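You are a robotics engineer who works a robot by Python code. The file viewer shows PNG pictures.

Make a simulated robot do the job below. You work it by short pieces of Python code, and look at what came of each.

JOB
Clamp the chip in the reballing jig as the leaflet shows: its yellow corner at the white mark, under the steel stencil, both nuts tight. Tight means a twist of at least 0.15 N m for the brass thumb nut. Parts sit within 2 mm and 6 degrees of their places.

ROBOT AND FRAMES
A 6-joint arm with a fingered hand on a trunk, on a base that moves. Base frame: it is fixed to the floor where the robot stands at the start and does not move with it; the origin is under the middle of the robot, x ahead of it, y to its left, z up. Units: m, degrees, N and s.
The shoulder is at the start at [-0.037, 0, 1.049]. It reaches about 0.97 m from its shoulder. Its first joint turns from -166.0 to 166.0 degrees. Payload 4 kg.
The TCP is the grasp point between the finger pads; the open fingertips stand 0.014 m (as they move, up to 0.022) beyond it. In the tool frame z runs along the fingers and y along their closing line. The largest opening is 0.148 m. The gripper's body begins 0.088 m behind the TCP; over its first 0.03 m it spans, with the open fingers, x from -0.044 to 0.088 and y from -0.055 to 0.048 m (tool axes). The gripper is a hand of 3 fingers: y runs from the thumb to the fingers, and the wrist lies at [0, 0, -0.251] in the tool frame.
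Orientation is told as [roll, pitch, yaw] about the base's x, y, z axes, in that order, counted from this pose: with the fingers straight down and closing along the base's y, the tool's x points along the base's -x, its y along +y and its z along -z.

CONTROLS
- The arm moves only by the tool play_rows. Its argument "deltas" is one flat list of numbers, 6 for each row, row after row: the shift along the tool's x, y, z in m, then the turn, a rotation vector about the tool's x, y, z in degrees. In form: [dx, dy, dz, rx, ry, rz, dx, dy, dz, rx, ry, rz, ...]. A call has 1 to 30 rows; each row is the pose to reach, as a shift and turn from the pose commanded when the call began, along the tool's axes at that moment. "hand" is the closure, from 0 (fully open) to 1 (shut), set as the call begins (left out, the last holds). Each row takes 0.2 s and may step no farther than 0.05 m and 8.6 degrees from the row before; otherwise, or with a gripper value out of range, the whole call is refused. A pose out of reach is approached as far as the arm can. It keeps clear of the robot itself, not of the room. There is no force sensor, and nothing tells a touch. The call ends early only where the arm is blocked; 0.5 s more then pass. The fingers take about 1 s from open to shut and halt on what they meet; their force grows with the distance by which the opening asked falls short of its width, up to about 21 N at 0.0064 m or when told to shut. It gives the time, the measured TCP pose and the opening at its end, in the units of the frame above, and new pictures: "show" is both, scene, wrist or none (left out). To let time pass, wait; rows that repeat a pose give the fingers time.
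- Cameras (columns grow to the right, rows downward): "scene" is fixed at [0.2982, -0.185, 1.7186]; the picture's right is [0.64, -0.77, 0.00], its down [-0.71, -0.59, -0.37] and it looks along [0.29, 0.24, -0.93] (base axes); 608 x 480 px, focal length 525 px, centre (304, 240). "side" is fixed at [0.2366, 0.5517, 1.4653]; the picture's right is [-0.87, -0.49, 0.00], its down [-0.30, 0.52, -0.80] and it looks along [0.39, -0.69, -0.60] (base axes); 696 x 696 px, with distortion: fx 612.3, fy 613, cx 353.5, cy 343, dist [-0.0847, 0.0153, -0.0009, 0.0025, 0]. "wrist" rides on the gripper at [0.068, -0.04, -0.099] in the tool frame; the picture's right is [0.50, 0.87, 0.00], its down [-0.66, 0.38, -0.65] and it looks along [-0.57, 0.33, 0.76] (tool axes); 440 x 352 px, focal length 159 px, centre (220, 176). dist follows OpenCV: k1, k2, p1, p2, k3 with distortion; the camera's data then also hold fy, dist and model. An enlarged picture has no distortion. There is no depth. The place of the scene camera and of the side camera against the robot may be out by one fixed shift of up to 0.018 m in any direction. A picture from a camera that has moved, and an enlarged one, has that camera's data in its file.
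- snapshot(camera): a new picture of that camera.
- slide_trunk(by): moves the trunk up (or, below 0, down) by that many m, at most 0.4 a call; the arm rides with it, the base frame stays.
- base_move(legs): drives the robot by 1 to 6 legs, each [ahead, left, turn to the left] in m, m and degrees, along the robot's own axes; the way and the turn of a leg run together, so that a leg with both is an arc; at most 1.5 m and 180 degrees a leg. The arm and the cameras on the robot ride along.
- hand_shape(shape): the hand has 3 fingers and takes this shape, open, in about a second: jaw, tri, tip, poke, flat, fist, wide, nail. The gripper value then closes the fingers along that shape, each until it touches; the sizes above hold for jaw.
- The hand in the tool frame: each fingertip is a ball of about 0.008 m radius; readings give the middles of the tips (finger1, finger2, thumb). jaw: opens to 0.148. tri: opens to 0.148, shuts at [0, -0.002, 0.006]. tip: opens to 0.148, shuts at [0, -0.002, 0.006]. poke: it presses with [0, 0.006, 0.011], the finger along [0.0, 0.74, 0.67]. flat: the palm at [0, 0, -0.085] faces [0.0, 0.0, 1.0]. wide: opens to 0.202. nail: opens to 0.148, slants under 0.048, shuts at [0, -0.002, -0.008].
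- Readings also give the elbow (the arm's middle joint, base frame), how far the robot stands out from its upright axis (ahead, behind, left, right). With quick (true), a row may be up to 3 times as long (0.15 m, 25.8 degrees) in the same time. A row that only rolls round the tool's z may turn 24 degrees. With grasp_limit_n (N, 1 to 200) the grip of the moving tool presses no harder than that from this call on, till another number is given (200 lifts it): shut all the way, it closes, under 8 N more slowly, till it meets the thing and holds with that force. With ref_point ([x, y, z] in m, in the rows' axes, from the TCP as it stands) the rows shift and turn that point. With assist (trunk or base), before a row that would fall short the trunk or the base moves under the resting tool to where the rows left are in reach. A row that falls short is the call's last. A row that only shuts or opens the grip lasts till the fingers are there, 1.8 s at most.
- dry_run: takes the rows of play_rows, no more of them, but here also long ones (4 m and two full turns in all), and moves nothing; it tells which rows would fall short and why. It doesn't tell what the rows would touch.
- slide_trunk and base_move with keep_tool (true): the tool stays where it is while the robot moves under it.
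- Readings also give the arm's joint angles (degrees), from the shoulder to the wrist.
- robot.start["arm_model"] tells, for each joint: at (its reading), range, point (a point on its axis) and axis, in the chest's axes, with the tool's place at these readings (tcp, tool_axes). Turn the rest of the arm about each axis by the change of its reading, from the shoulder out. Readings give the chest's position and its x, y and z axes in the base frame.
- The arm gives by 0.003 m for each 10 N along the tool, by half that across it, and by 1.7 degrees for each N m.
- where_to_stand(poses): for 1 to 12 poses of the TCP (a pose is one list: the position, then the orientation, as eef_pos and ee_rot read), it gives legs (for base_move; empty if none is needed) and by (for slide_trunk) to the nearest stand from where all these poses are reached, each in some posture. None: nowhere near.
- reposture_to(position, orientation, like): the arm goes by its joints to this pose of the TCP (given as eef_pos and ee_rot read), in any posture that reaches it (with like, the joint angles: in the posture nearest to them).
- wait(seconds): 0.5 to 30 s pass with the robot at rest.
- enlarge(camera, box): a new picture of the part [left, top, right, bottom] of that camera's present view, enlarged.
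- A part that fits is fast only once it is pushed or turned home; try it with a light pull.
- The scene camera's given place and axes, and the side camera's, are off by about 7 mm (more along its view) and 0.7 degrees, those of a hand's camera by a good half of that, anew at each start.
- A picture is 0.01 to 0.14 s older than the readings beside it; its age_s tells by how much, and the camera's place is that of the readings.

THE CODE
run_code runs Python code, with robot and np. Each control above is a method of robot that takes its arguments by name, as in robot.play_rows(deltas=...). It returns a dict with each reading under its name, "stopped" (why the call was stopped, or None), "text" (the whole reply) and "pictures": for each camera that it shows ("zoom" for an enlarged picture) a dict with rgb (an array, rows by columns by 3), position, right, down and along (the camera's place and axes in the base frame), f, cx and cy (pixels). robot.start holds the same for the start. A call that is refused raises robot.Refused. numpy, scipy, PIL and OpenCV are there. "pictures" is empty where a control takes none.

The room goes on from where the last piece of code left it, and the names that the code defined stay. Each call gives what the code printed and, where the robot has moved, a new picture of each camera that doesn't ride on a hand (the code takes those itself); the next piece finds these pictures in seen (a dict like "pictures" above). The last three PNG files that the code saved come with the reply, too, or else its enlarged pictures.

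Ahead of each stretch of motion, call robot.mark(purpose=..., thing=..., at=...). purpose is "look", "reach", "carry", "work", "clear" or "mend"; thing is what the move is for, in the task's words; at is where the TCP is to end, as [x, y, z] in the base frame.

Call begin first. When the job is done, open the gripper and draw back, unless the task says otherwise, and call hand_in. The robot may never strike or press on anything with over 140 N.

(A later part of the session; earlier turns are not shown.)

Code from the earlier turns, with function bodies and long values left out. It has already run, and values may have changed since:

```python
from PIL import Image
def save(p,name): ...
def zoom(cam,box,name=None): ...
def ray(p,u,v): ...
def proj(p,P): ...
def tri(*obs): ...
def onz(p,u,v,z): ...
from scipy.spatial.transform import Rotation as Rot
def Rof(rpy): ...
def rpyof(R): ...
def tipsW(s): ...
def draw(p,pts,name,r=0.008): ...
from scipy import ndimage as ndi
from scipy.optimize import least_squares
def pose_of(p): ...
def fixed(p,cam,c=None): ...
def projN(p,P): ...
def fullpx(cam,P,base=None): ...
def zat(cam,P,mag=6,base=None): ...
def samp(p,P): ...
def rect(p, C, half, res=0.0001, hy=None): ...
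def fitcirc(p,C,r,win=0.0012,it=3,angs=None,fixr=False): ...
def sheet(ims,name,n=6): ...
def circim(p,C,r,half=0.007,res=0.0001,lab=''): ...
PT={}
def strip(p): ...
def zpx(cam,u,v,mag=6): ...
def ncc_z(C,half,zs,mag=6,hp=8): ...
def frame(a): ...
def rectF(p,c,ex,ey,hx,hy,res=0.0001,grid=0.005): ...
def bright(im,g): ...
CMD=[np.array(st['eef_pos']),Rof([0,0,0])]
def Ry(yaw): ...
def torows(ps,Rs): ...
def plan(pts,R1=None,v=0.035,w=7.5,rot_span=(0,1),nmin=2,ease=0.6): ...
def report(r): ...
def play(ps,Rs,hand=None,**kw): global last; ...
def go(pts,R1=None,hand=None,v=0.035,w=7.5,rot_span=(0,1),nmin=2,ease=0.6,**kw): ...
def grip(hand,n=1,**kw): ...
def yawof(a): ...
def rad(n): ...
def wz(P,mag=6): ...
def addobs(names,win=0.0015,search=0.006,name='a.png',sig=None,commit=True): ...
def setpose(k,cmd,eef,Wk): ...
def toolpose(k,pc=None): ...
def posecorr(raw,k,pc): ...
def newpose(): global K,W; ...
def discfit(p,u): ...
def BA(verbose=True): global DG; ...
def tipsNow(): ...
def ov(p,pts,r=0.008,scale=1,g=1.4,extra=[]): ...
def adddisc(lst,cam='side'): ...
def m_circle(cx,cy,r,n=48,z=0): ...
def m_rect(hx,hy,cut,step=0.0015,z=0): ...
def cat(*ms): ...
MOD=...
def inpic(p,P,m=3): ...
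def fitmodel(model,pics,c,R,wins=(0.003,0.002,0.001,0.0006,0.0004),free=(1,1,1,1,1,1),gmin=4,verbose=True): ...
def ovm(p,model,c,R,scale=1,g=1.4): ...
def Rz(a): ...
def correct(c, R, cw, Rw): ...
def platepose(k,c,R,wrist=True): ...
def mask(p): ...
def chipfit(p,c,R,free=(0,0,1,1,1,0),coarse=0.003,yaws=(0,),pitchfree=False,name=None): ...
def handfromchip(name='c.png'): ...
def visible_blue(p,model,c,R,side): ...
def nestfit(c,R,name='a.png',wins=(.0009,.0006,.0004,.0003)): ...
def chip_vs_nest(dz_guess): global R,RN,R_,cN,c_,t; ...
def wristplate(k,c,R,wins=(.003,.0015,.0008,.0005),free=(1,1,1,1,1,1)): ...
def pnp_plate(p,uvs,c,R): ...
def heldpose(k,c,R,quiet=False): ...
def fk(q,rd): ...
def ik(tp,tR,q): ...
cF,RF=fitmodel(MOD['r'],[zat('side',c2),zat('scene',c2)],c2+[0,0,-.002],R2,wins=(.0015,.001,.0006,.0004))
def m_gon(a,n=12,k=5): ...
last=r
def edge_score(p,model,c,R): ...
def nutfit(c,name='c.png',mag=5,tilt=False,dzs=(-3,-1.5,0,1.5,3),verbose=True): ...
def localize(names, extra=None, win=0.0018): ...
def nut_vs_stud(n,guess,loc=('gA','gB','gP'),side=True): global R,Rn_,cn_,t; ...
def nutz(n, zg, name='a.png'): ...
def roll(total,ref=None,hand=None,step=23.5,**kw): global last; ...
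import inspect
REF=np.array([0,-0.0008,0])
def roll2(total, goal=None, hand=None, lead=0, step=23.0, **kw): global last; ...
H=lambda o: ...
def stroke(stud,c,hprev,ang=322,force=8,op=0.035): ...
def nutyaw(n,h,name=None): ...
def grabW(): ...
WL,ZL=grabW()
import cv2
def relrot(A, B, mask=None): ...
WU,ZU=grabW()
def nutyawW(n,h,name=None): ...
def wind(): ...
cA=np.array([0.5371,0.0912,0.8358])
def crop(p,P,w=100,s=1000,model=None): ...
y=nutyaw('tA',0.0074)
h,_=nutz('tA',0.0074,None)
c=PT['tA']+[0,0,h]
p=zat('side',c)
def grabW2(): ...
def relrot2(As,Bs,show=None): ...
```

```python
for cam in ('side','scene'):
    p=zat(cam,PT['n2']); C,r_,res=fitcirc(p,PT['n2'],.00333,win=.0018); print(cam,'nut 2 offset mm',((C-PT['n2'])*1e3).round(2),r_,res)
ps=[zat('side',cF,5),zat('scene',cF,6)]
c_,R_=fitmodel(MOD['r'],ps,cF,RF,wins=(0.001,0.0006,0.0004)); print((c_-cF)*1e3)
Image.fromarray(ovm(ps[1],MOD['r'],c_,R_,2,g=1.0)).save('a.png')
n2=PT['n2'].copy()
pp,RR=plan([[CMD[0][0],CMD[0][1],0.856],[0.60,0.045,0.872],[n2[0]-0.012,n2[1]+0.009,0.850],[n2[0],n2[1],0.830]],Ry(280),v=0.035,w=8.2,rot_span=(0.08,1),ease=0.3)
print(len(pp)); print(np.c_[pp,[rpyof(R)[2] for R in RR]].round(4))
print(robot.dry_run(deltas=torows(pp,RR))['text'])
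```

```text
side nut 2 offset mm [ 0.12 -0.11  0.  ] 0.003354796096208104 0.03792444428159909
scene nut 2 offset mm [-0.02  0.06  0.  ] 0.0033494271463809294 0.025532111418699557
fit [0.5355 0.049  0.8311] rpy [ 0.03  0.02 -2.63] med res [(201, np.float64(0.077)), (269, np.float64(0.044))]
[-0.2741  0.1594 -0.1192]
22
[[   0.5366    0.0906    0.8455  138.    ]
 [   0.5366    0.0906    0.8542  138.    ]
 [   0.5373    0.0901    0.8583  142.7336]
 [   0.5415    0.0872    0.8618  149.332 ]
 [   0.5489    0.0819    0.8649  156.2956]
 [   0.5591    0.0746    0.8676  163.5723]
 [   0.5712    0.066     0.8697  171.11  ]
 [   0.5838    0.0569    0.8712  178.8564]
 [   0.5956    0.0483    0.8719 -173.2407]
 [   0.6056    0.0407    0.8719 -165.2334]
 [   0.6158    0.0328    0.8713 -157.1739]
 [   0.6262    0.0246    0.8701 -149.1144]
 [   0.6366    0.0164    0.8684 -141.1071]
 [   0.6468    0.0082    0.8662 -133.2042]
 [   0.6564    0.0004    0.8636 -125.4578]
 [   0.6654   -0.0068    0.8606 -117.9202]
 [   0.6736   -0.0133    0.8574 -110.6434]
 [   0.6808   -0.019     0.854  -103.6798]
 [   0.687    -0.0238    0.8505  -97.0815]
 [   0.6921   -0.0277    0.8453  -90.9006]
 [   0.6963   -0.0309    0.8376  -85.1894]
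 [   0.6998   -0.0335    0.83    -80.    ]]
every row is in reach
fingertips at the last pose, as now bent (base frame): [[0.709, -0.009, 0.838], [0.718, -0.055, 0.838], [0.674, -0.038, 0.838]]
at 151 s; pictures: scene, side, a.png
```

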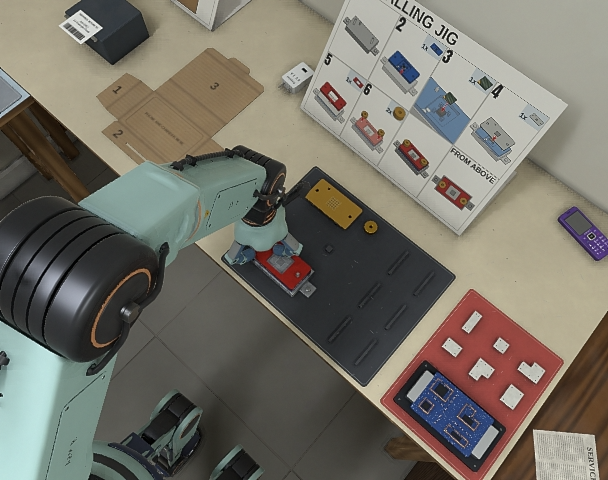

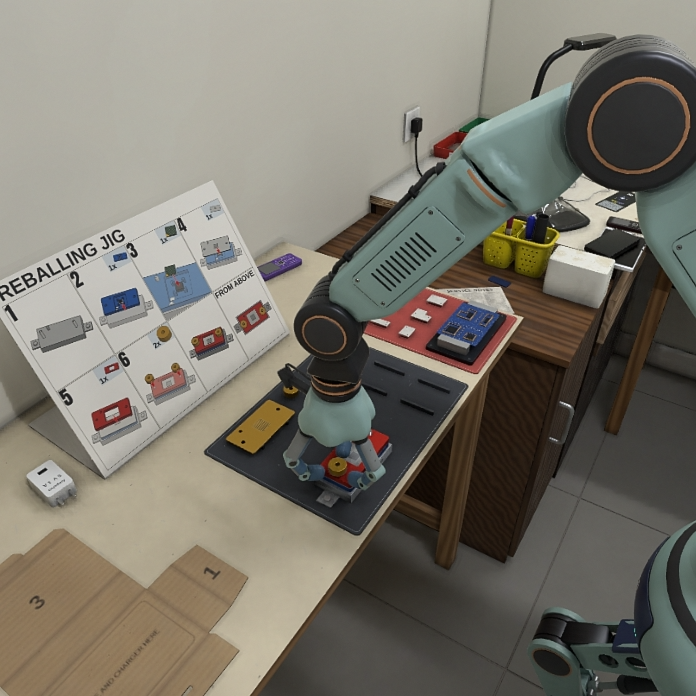

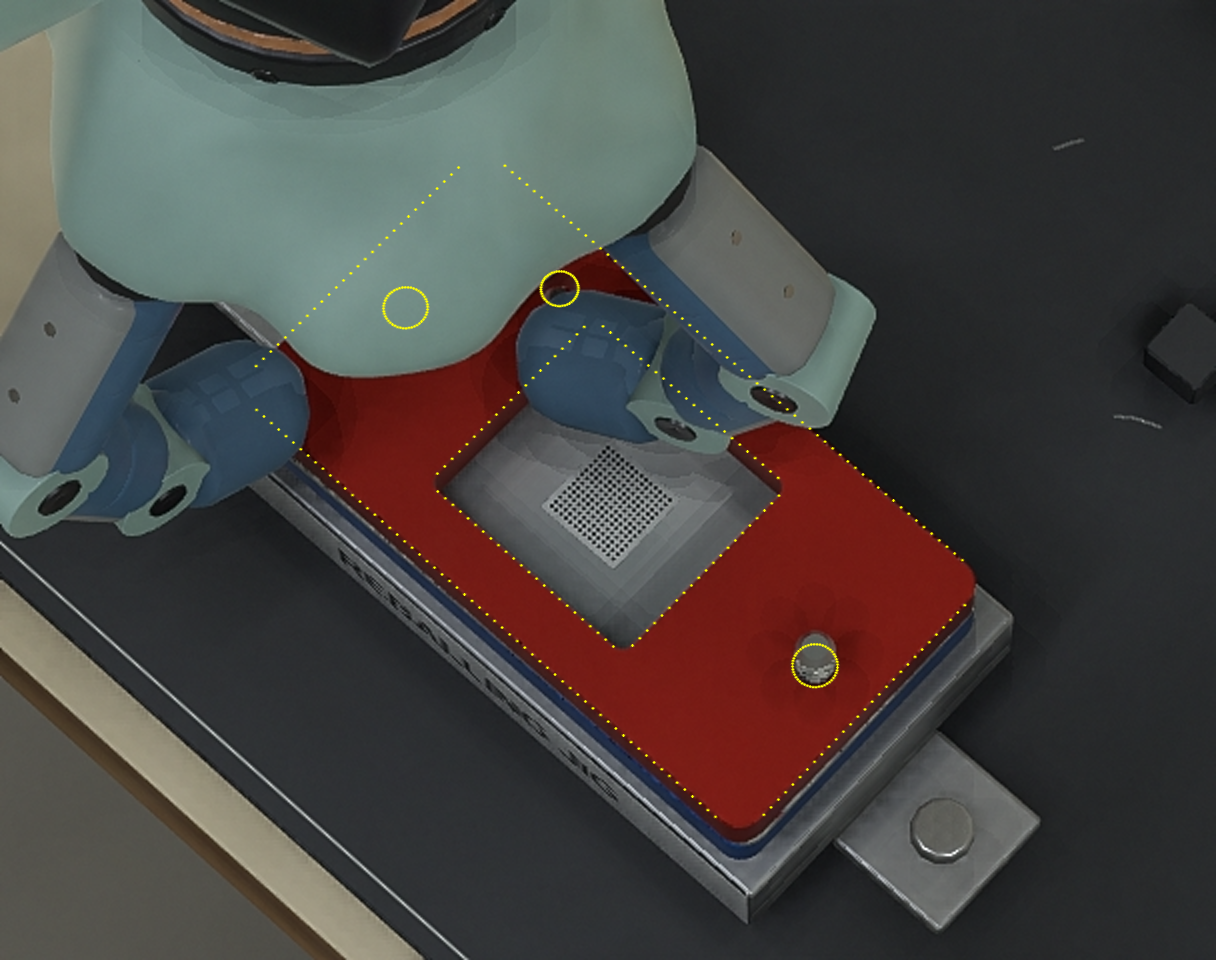

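```python
R2=Ry(280); g2=n2+[0,0,-0.0070]-R2@REF
pp,RR=plan([[CMD[0][0],CMD[0][1],0.856],[0.60,0.045,0.872],[g2[0]-0.014,g2[1]+0.0105,0.853],[g2[0],g2[1],0.830],g2],R2,v=0.035,w=8.3,rot_span=(0.07,0.9),ease=0.35)
print(len(pp)); print(np.c_[pp,[rpyof(R)[2] for R in RR]].round(4)[-7:])
robot.mark(purpose='reach',thing='brass thumb nut',at=[float(x) for x in g2])
play(pp,RR,hand=H(0.038))
newpose(); c2,Rn2=nutfit(n2,dzs=(0,)); print('tips',tipsNow())
Image.fromarray(zat('side',n2)['rgb']).save('a.png')
```

```text
25
[[  0.6851  -0.0216   0.8539 -98.2724]
 [  0.6916  -0.0266   0.8488 -91.36  ]
 [  0.6976  -0.0311   0.8402 -84.7926]
 [  0.7006  -0.0333   0.8312 -80.    ]
 [  0.7006  -0.0333   0.823  -80.    ]
 [  0.7006  -0.0333   0.8149 -80.    ]
 [  0.7006  -0.0333   0.8071 -80.    ]]
t 156.1 pos [0.6991, -0.0335, 0.8084] rot [-0.3, 0.1, -80.0] w 0.0385 stopped None | meas-cmd mm [-1.5183 -0.1762  1.2852] deg [0.05 0.31 0.  ]
   tips [[0.0227, 0.0131, -0.0078], [-0.024, 0.014, -0.0074], [0.0, -0.0266, -0.0085]] j [3.1, 48.5, 0.0, 63.1, 0.7, 58.4, -13.3]
nut [ 0.6995 -0.0333  0.8146] rpy [ 0.   0.  28.6] score 3.22 in tool mm [ 0.0189 -0.1463 -6.7656]
tips [[ 0.7086 -0.0086  0.8156]
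 [ 0.7176 -0.0545  0.8151]
 [ 0.6735 -0.0379  0.8164]]
at 156 s; pictures: scene, side, c.png, a.png
```

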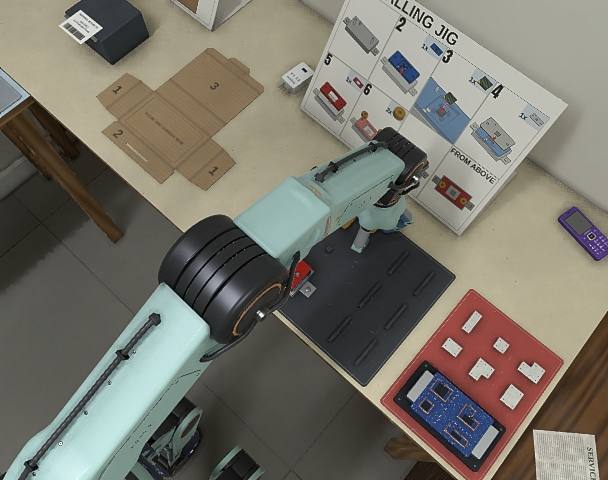

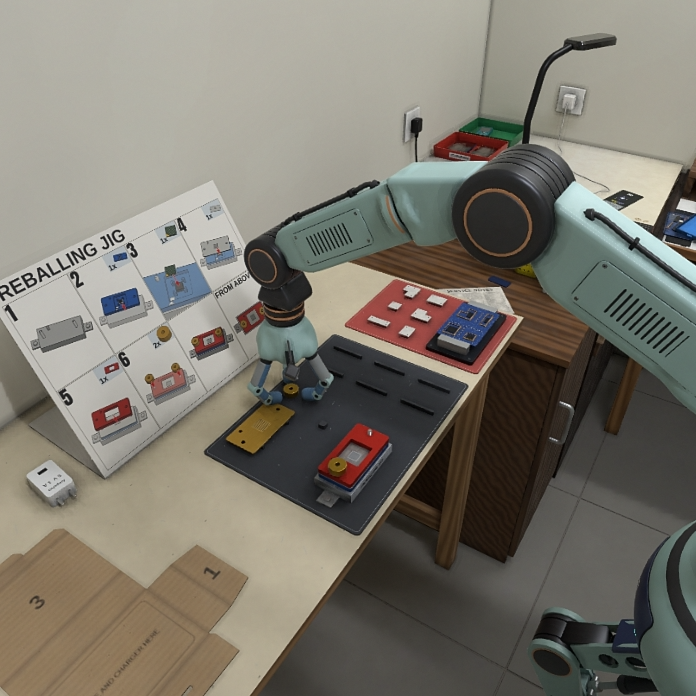

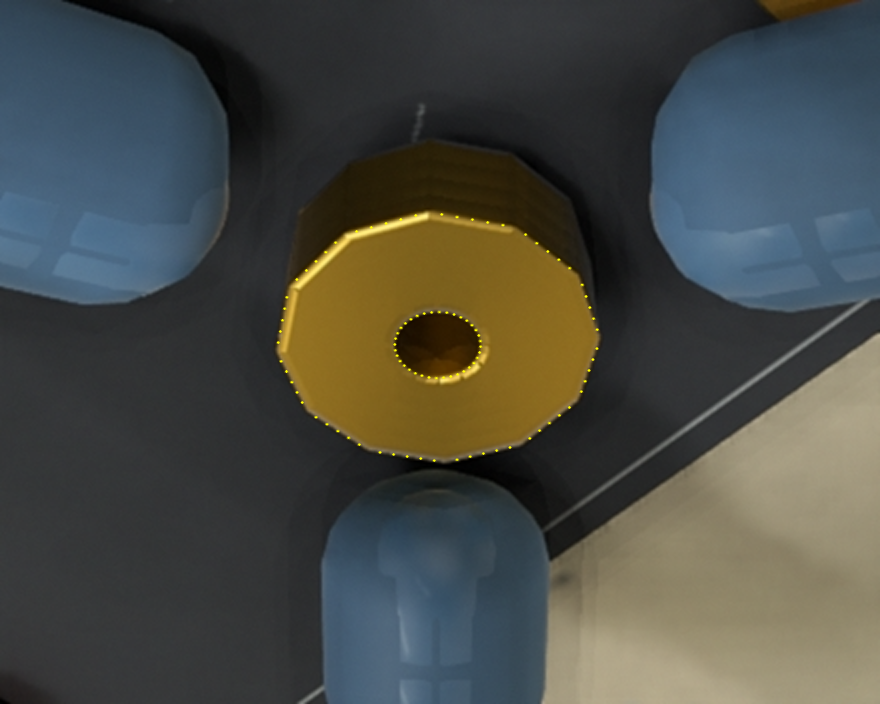

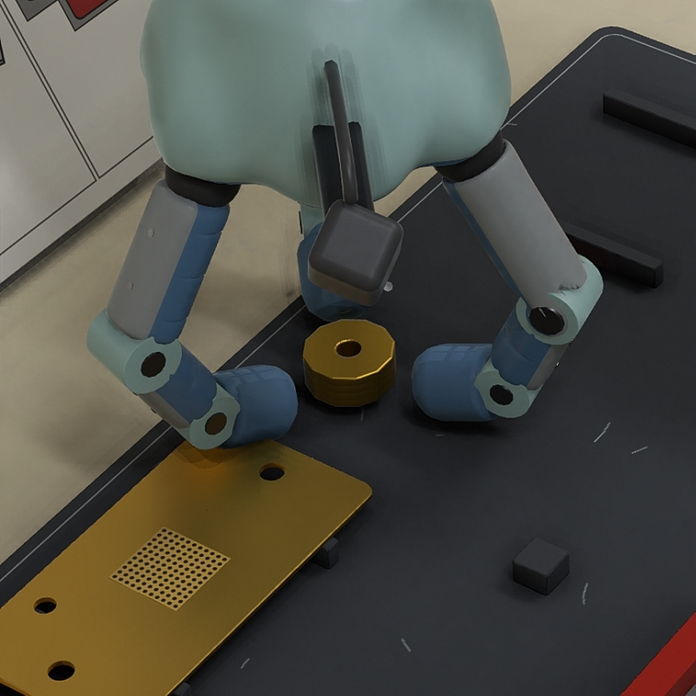

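```python
grip(1.0,grasp_limit_n=8)
newpose(); c2,Rn2=nutfit(n2,dzs=(0,),name=None)
ok=0.017<last['grip_width']<0.026
print('held',ok)
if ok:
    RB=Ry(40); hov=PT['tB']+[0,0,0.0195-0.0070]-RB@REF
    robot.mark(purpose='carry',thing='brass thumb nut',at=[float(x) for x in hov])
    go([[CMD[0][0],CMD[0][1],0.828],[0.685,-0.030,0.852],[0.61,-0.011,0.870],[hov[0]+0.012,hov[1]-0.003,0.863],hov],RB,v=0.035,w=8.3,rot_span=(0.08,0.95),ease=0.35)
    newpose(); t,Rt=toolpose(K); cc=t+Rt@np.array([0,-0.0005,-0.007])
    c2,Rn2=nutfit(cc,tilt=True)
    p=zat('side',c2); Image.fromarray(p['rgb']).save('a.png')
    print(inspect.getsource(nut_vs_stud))
```

```text
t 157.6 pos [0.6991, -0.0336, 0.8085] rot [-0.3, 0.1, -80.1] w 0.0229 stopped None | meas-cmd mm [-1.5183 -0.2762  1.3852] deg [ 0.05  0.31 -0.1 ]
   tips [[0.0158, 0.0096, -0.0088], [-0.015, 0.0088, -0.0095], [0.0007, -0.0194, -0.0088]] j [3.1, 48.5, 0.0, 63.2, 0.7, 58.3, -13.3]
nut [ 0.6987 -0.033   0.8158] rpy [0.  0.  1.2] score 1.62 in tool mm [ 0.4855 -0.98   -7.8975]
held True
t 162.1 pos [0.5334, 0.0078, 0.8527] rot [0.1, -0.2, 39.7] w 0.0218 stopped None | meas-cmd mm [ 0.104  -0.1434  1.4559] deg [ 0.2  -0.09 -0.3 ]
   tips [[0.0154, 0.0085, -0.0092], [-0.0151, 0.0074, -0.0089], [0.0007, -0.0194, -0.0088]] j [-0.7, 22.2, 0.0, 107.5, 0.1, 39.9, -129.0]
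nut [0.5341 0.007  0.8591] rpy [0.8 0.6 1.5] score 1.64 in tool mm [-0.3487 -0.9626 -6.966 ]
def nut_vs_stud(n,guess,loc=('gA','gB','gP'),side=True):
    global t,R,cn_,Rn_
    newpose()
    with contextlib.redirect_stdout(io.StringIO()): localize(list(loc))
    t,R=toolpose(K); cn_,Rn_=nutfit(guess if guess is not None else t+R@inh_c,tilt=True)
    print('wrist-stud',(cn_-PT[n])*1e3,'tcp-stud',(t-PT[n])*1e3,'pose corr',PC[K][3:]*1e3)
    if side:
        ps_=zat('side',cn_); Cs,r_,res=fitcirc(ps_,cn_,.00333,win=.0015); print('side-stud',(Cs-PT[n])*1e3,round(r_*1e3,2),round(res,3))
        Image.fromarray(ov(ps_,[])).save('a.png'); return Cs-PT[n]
at 162 s; pictures: scene, side, c.png, a.png
```

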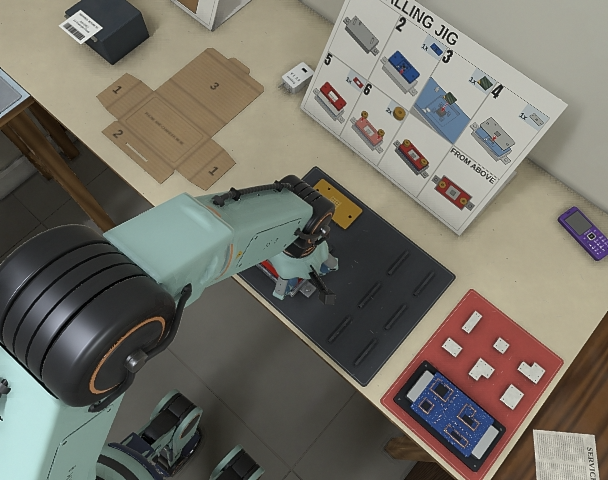

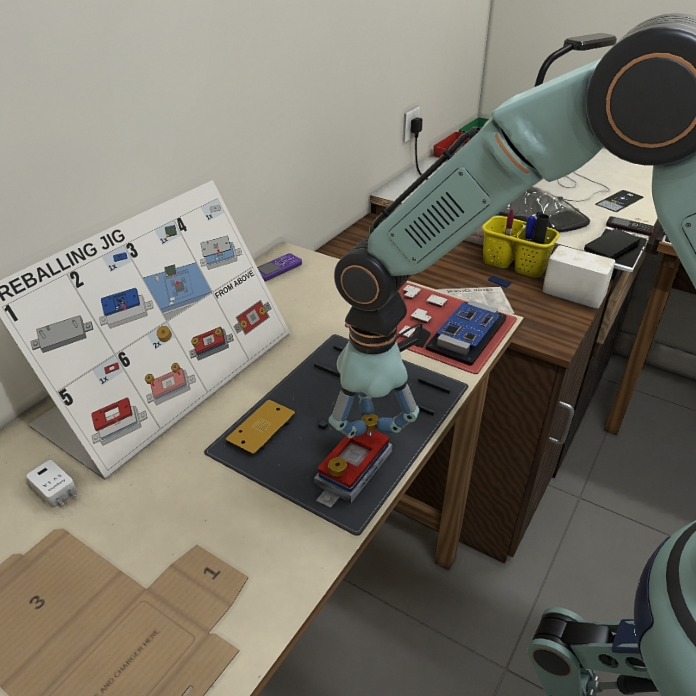

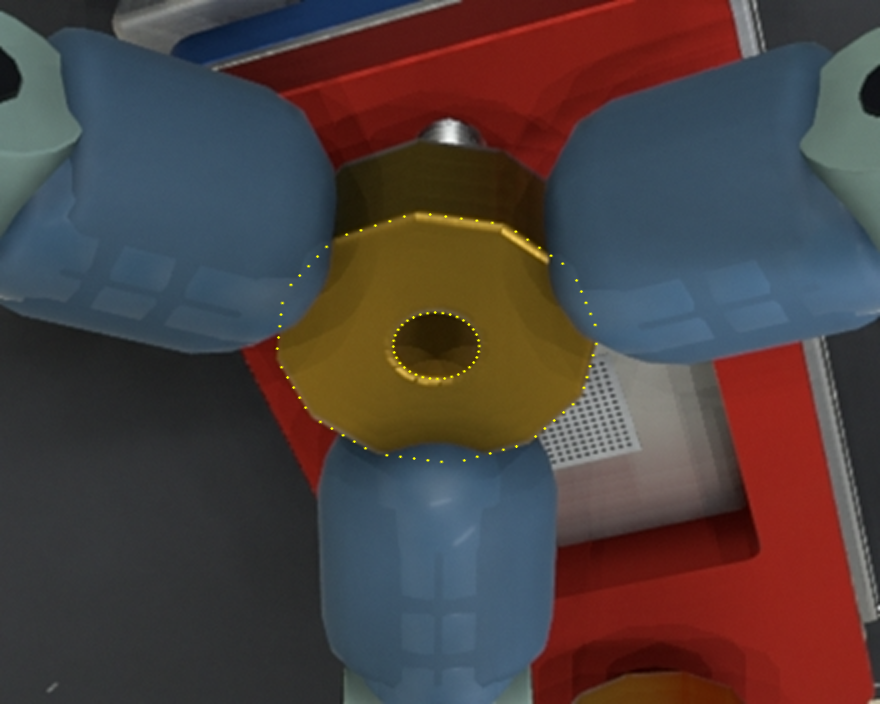

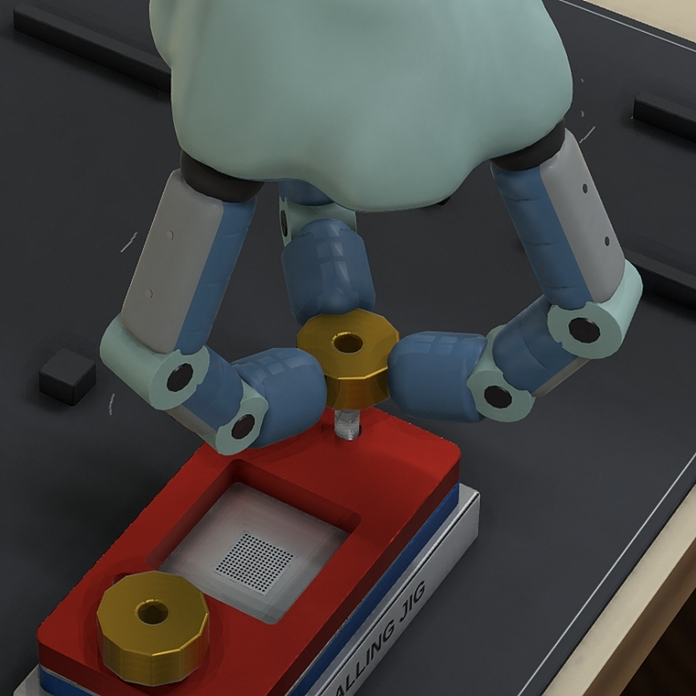

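```python
cF2,RF2=c_.copy(),R_.copy()
def nut_cross(n,guess):
    # wrist view tied to the frame, crossed with the side view
    newpose()
    pw=[wz(cF2+[0,0.0,0],2.5),wz(PT[n]+[0,-0.005,-0.0075],3)]
    cf,Rf=fitmodel(MOD['r'],pw,cF2,RF2,wins=(0.002,0.001,0.0006,0.0004))
    T=lambda X:cF2+RF2@Rf.T@(X-cf)
    p=wz(guess,5); Cw,_,rw=fitcirc(p,guess,.00333,win=.002,fixr=True)
    o1=T(p['position']); d1=T(Cw)-o1; d1/=np.linalg.norm(d1)
    ps=zat('side',guess); Cs,r_,rs=fitcirc(ps,guess,.00333,win=.002); o2=ps['position']; d2=Cs-o2; d2/=np.linalg.norm(d2)
    A=np.stack([d1,-d2],1); s=np.linalg.lstsq(A,o2-o1,rcond=None)[0]; X1=o1+s[0]*d1; X2=o2+s[1]*d2
    print('wrist',((X1-PT[n])*1e3).round(2),'side',((X2-PT[n])*1e3).round(2),'res',round(rw,3),round(rs,3))
    Image.fromarray(ovm(pw[0],MOD['r'],cf,Rf,1,g=1.0)).save('b.png')
    return (X1+2*X2)/3-PT[n]
off=nut_cross('tB',c2)
for cam in('side',):
    p=zat(cam,PT['tB']); crop(p,PT['tB'],70,model=ov(p,[PT['tB']])).save('a.png')
for k in ('gA','gB','gP'):
    p=zat('side',PT[k]); C,r_,res=fitcirc(p,PT[k],.003 if k!='gP' else .0025,win=.0015); print(k,((C-PT[k])*1e3).round(2),round(r_*1e3,2),round(res,3))
```

```text
fit [0.535  0.0491 0.8318] rpy [ 0.04  0.09 -2.48] med res [(157, np.float64(0.041)), (143, np.float64(0.041))]
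wrist [ 0.49 -0.83 20.17] side [ 0.53 -0.83 20.19] res 0.026 0.043
gA [-0.03  0.02  0.  ] 3.33 0.019
gB [0.04 0.01 0.  ] 3.32 0.019
gP [-0.01 -0.01  0.  ] 2.84 0.03
at 162 s; pictures: b.png, a.png
```

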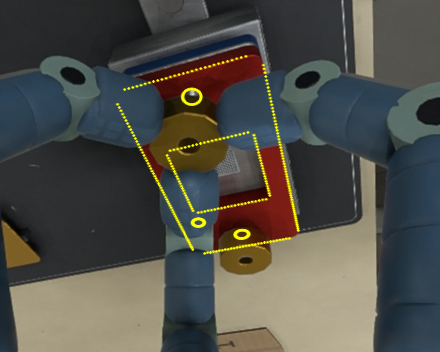

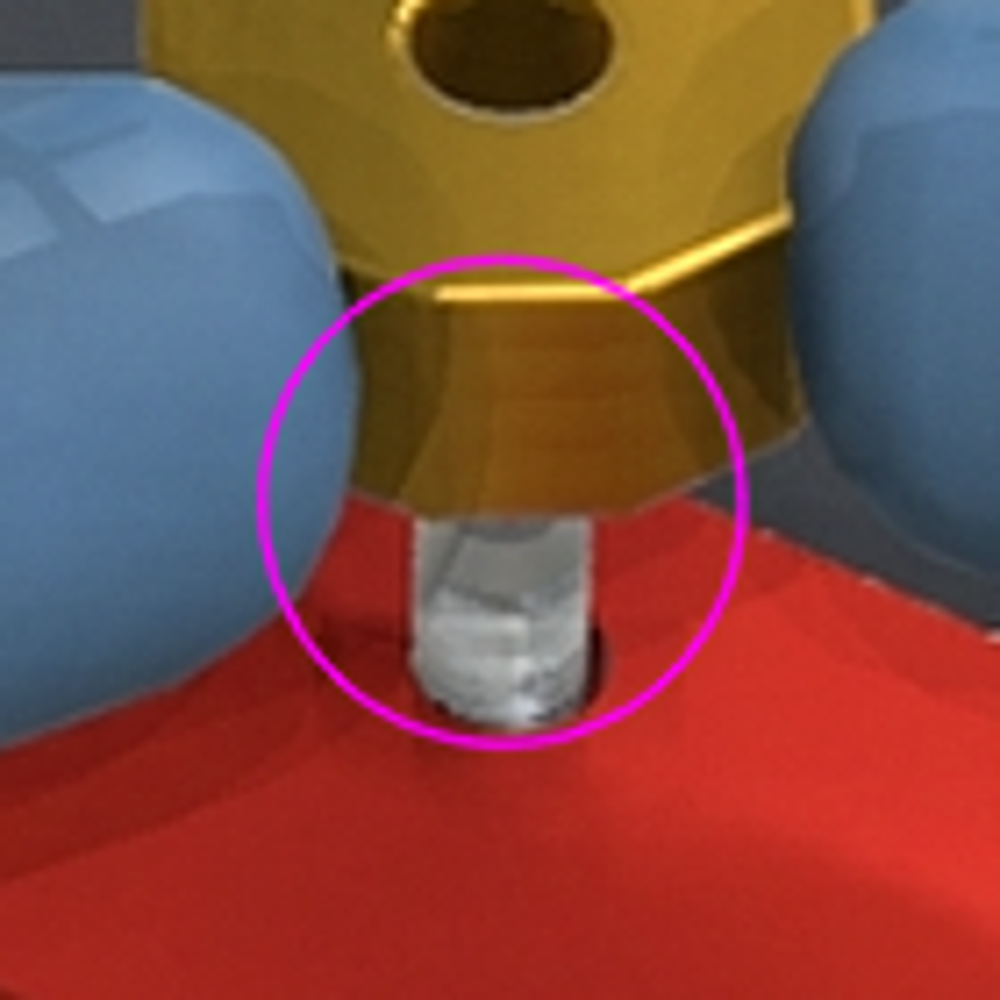

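```python
tg=CMD[0]+[-off[0],-off[1],-0.0043]
robot.mark(purpose='carry',thing='brass thumb nut',at=[float(x) for x in tg+[0,0,-0.005]])
go([tg],nmin=3)
off=nut_cross('tB',PT['tB']+[0,0,0.0159])
```

```text
t 163.0 pos [0.5328, 0.0068, 0.8473] rot [0.0, -0.2, 40.2] w 0.0221 stopped None | meas-cmd mm [ 0.0228 -1.972   0.3559] deg [ 0.13 -0.15  0.2 ]
   tips [[0.016, 0.0079, -0.0091], [-0.0151, 0.0074, -0.0089], [0.0007, -0.0194, -0.0088]] j [-0.8, 22.6, 0.0, 107.8, 0.1, 39.2, -129.4]
fit [0.5354 0.0485 0.8312] rpy [ 0.15  0.16 -2.62] med res [(162, np.float64(0.043)), (165, np.float64(0.042))]
wrist [-0.06 -0.26 15.51] side [ 0.05 -0.25 15.55] res 0.024 0.042
at 163 s; pictures: scene, side, b.png
```

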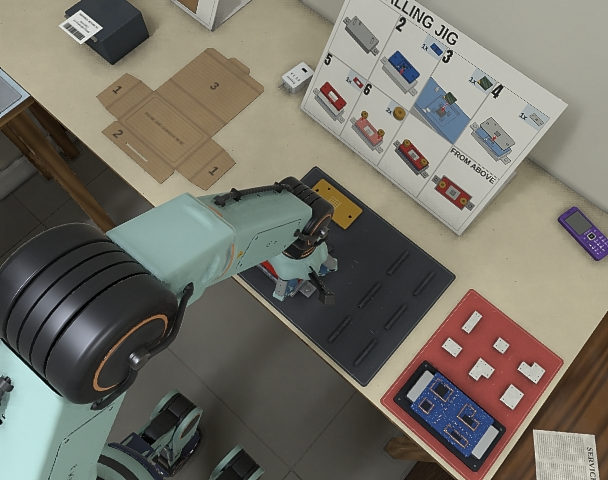

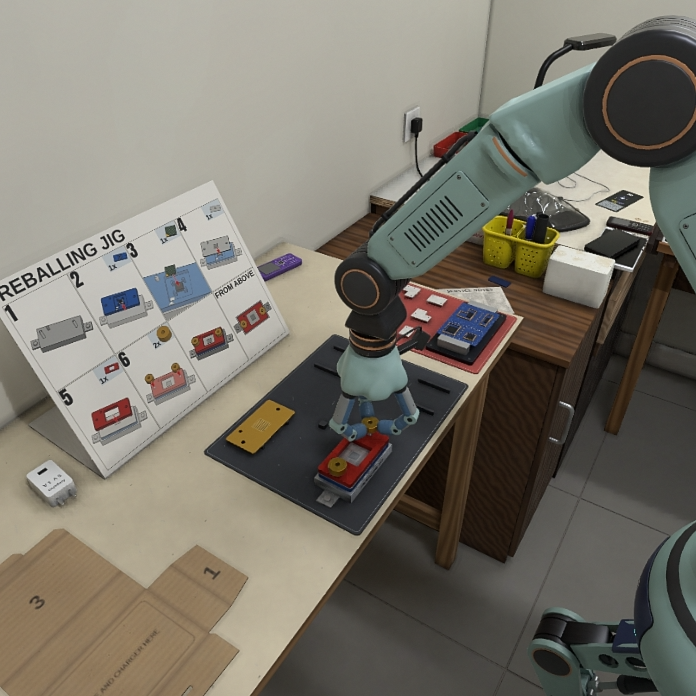

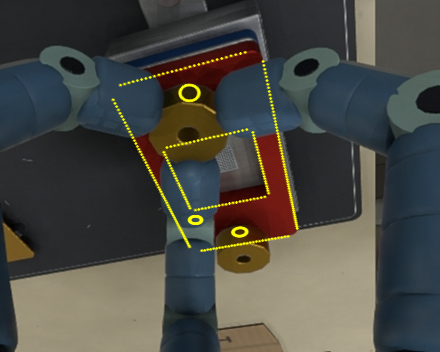

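```python
tg=CMD[0]+[-off[0],-off[1]*0.8,-0.0052]
go([tg],nmin=4)
off=nut_cross('tB',PT['tB']+[0,0,0.0116]); nutz('tB',0.0116,'a.png'); print(last["joints allow a turn about the tool's z of"])
```

```text
t 164.1 pos [0.5328, 0.0087, 0.8428] rot [0.0, -0.2, 40.2] w 0.0222 stopped None | meas-cmd mm [ 0.0328 -0.2714  1.0559] deg [ 0.13 -0.15  0.2 ]
   tips [[0.0162, 0.0076, -0.0086], [-0.0151, 0.0074, -0.0089], [0.0007, -0.0194, -0.0088]] j [-0.8, 23.1, 0.0, 107.8, 0.0, 38.7, -129.3]
fit [0.5351 0.0492 0.8306] rpy [ 0.48 -0.39 -2.81] med res [(164, np.float64(0.04)), (154, np.float64(0.039))]
wrist [ 0.36  0.05 11.77] side [ 0.04  0.01 11.65] res 0.024 0.033
side: nut top over stud tip 11.66 across [0.03 0.02] r 3.34 res 0.031
[300.0, -40.0]
at 164 s; pictures: scene, side, b.png, a.png
```

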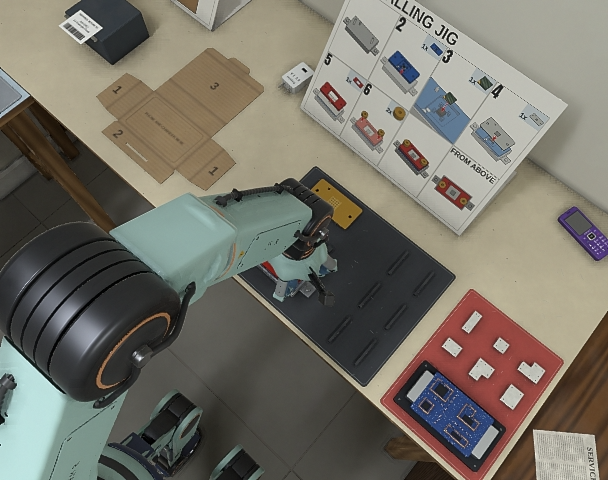

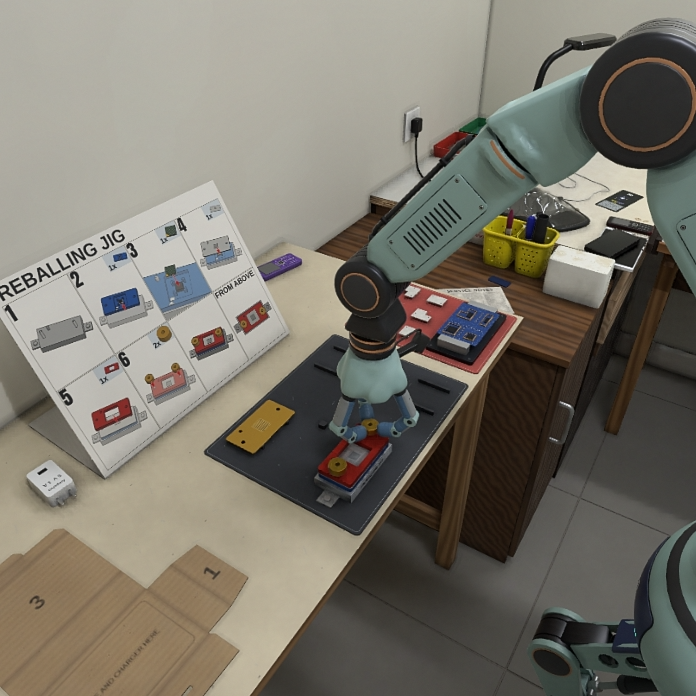

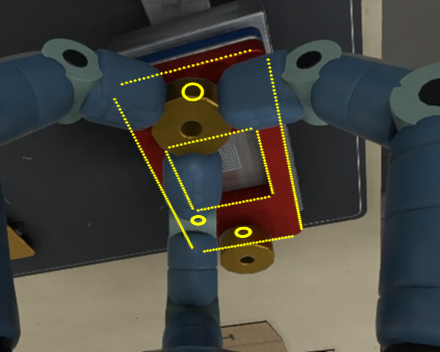

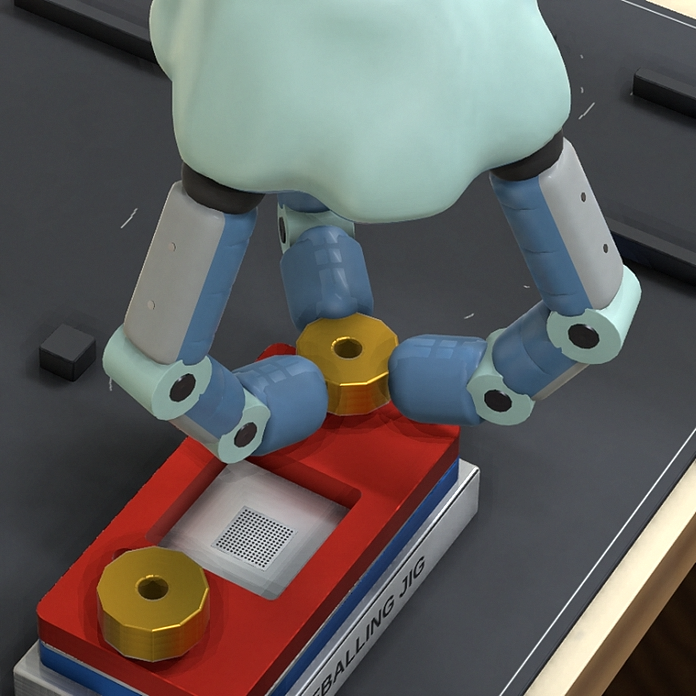

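```python
cB=np.array([0.5336,0.0077,0.8405])
robot.mark(purpose='work',thing='brass thumb nut',at=[float(x) for x in cB])
roll2(282,cB)
h,res=nutz('tB',0.0109,'a.png'); hb=[h]; print(last["joints allow a turn about the tool's z of"])
```

```text
t 167.4 pos [0.5322, 0.0047, 0.8405] rot [-0.3, 0.1, 117.9] w 0.0225 stopped None | meas-cmd mm [-0.6936 -2.6244  0.    ] deg [ 0.05 -0.31 -0.1 ]
   tips [[0.0162, 0.0076, -0.0086], [-0.0147, 0.0077, -0.0092], [0.0007, -0.0194, -0.0088]] j [-0.7, 23.1, 0.0, 108.1, -0.1, 38.2, 153.0]
side: nut top over stud tip 10.86 across [0.03 0.01] r 3.33 res 0.025
[20.0, -320.0]
at 167 s; pictures: scene, side, a.png
```

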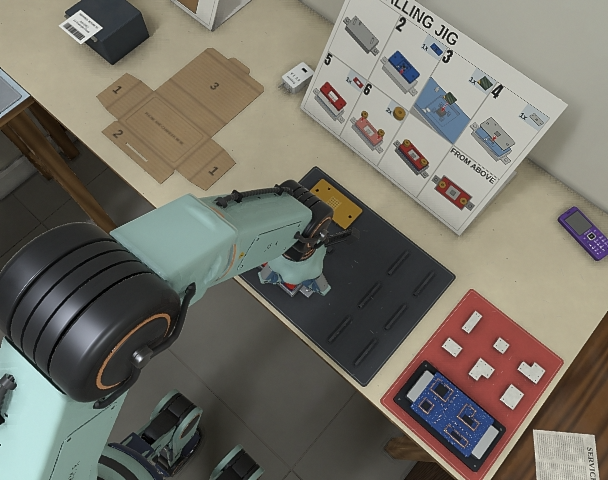

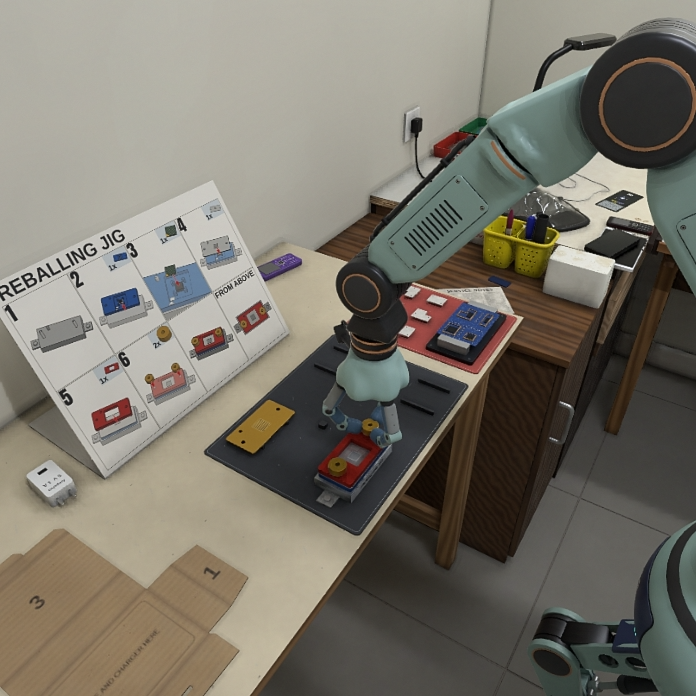

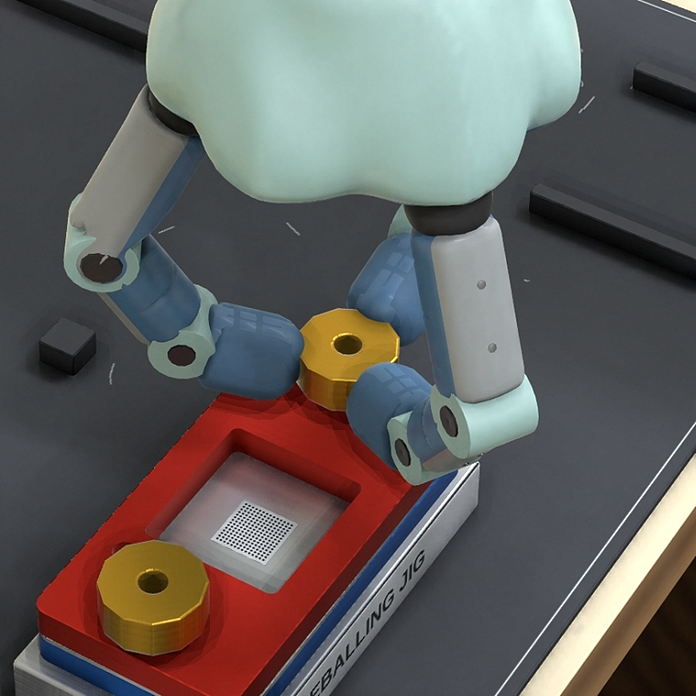

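```python
cB=np.array([0.5337,0.0076,0.8392])
for i in range(3):
    h,res,r=stroke('tB',cB,hb[-1],ang=314); hb.append(h)
    if r['stopped'] or hb[-2]-h<0.0006 or res>0.06: break
    cB[2]-=0.0009
print(np.round(np.array(hb)*1e3,2)); nutyaw('tB',hb[-1]); nutyawW('tB',hb[-1]); nutyaw('tA',0.0075); nutz('tA',0.0075,None)
```

```text
t 171.8 pos [0.5328, 0.0074, 0.8391] rot [0.2, -0.2, 72.0] w 0.0353 stopped None | meas-cmd mm [-0.1392 -0.4472 -0.1   ] deg [0.25 0.13 0.  ]
   tips [[0.0228, 0.0132, -0.0081], [-0.0218, 0.0128, -0.0081], [0.0003, -0.0254, -0.0079]] j [-0.7, 23.5, 0.0, 107.9, 0.0, 38.5, -161.3]
t 176.3 pos [0.5331, 0.007, 0.8386] rot [-0.1, -0.1, 118.0] w 0.0221 stopped None | meas-cmd mm [ 0.1064 -0.2244 -0.6   ] deg [ 0.14 -0.04 -0.  ]
   tips [[0.0146, 0.0091, -0.0099], [-0.0148, 0.0098, -0.0092], [0.0001, -0.0206, -0.0096]] j [-0.7, 23.5, 0.0, 108.0, 0.0, 38.2, 152.9]
side: nut top over stud tip 10.02 across [0.03 0.02] r 3.34 res 0.021
t 180.5 pos [0.5331, 0.0071, 0.8393] rot [0.3, -0.1, 72.2] w 0.0352 stopped None | meas-cmd mm [ 0.1608 -0.7472  1.    ] deg [0.19 0.25 0.2 ]
   tips [[0.0224, 0.0122, -0.0081], [-0.0215, 0.0128, -0.0085], [0.0003, -0.025, -0.0086]] j [-0.6, 23.6, 0.0, 107.9, 0.1, 38.4, -161.6]
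t 185.0 pos [0.5338, 0.0059, 0.8386] rot [-0.2, -0.1, 117.7] w 0.02 stopped None | meas-cmd mm [ 0.8064 -1.3244  0.3   ] deg [ 0.18 -0.13 -0.3 ]
   tips [[0.0155, 0.0092, -0.0089], [-0.0151, 0.0096, -0.0075], [0.0002, -0.0191, -0.0092]] j [-0.6, 23.6, 0.0, 107.9, 0.2, 38.0, 152.8]
side: nut top over stud tip 9.15 across [0.02 0.01] r 3.34 res 0.023
t 189.4 pos [0.5327, 0.0088, 0.8362] rot [-0.1, -0.2, 71.9] w 0.0347 stopped None | meas-cmd mm [-0.2392  0.9528 -1.2   ] deg [ 0.16 -0.16 -0.1 ]
   tips [[0.022, 0.0124, -0.008], [-0.0223, 0.0125, -0.0072], [0.0, -0.0256, -0.0082]] j [-1.0, 23.7, 0.0, 108.1, -0.2, 37.8, -160.7]
t 193.4 pos [0.5331, 0.0078, 0.8369] rot [-0.2, 0.2, 118.0] w 0.0205 stopped None | meas-cmd mm [ 0.1064  0.5756 -0.5   ] deg [-0.08 -0.27  0.  ]
   tips [[0.0148, 0.0088, -0.0082], [-0.0143, 0.0091, -0.0078], [-0.0001, -0.0191, -0.009]] j [-0.7, 23.6, 0.0, 108.2, -0.2, 37.6, 153.0]
side: nut top over stud tip 8.32 across [0.02 0.01] r 3.34 res 0.025
[10.86 10.02  9.15  8.32]
nut yaw mod 30: 27.0 29.83 contrast 1.15
wrist: nut yaw mod 30 0.12
nut yaw mod 30: 14.75 15.07 contrast 1.28
side: nut top over stud tip 7.5 across [0.02 0.01] r 3.35 res 0.02
at 193 s; pictures: scene, side, a.png
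```

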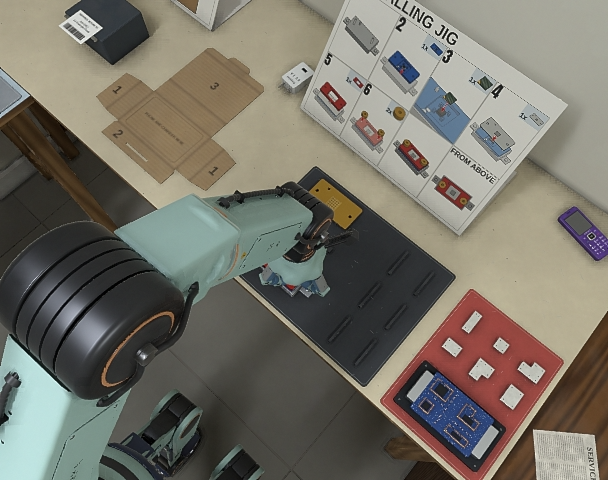

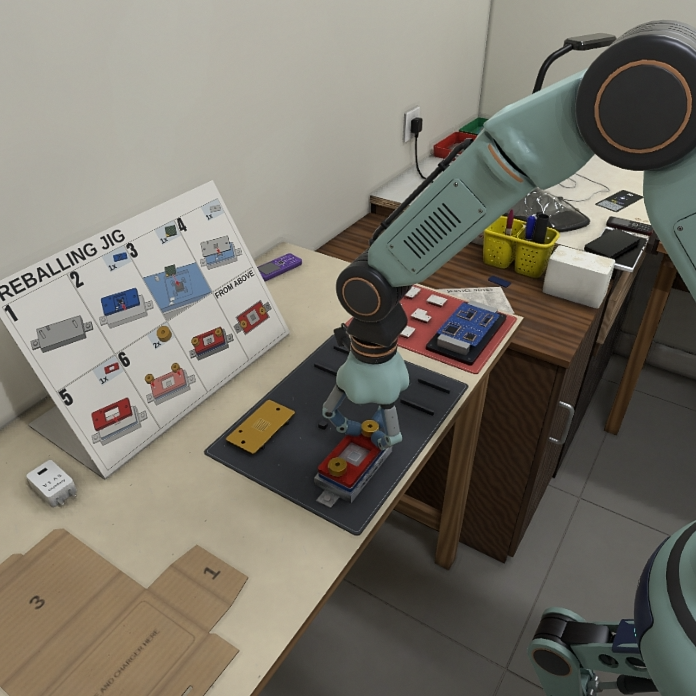

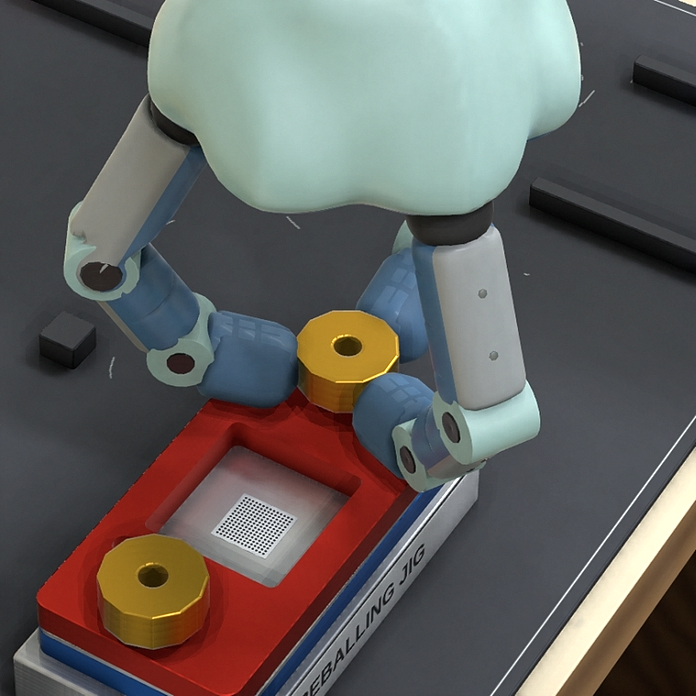

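```python
cB=np.array([0.5338,0.0074,0.8366])
h,res,r=stroke('tB',cB,hb[-1]+0.0001,ang=280); hb.append(h)
ya=nutyawW('tB',h)
cB=np.array([0.5338,0.0074,0.8360])
roll2(-150,cB,hand=H(0.035),lead=1)
ya=nutyawW('tB',h); nutz('tB',h,None)
roll2(50,cB,hand=1.0,lead=1,grasp_limit_n=200); wind()
yb=nutyawW('tB',h-0.0001,'b.png'); nutz('tB',h-0.0001,'a.png')
```

```text
t 197.5 pos [0.5342, 0.008, 0.8364] rot [0.0, -0.2, 38.3] w 0.0353 stopped None | meas-cmd mm [ 0.8925 -0.0304 -0.2   ] deg [ 0.12 -0.16  0.3 ]
   tips [[0.0223, 0.0132, -0.0081], [-0.0217, 0.0127, -0.0082], [-0.0006, -0.0245, -0.0084]] j [-0.7, 23.8, 0.0, 107.8, 0.0, 38.2, -127.5]
t 201.4 pos [0.5338, 0.0072, 0.8367] rot [0.0, 0.0, 118.1] w 0.0186 stopped None | meas-cmd mm [0.7064 0.1756 0.1   ] deg [-0.   0.   0.1]
   tips [[0.0141, 0.0071, -0.0095], [-0.0136, 0.0078, -0.0087], [-0.0007, -0.0166, -0.009]] j [-0.6, 23.7, 0.0, 107.9, 0.0, 38.0, 152.7]
side: nut top over stud tip 7.59 across [0.03 0.01] r 3.34 res 0.022
wrist: nut yaw mod 30 0.87
t 204.4 pos [0.5346, 0.007, 0.8363] rot [0.3, 0.1, -92.0] w 0.0354 stopped None | meas-cmd mm [ 0.0005 -0.3721  0.3   ] deg [ 0.09 -0.3  -0.  ]
   tips [[0.0221, 0.0124, -0.0078], [-0.0217, 0.0125, -0.0084], [-0.0004, -0.0266, -0.0089]] j [-0.8, 23.7, 0.0, 107.9, -0.1, 37.8, 3.0]
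wrist: nut yaw mod 30 1.18
side: nut top over stud tip 7.19 across [0.38 0.2 ] r 2.84 res 0.085
t 206.3 pos [0.5355, 0.0064, 0.8355] rot [0.1, 0.0, -141.8] w 0.0214 stopped None | meas-cmd mm [ 1.2075 -0.3696 -0.5   ] deg [-0.08 -0.06  0.2 ]
   tips [[0.0147, 0.0062, -0.0092], [-0.0138, 0.009, -0.0099], [0.0003, -0.0178, -0.0086]] j [-0.7, 24.0, 0.0, 107.6, -0.4, 38.0, 52.9]
   finger angles [ 25.5 144.6 -89. ]
wrist: nut yaw mod 30 17.52
side: nut top over stud tip 7.46 across [0.35 0.19] r 3.07 res 0.096
at 206 s; pictures: scene, side, b.png, a.png
```

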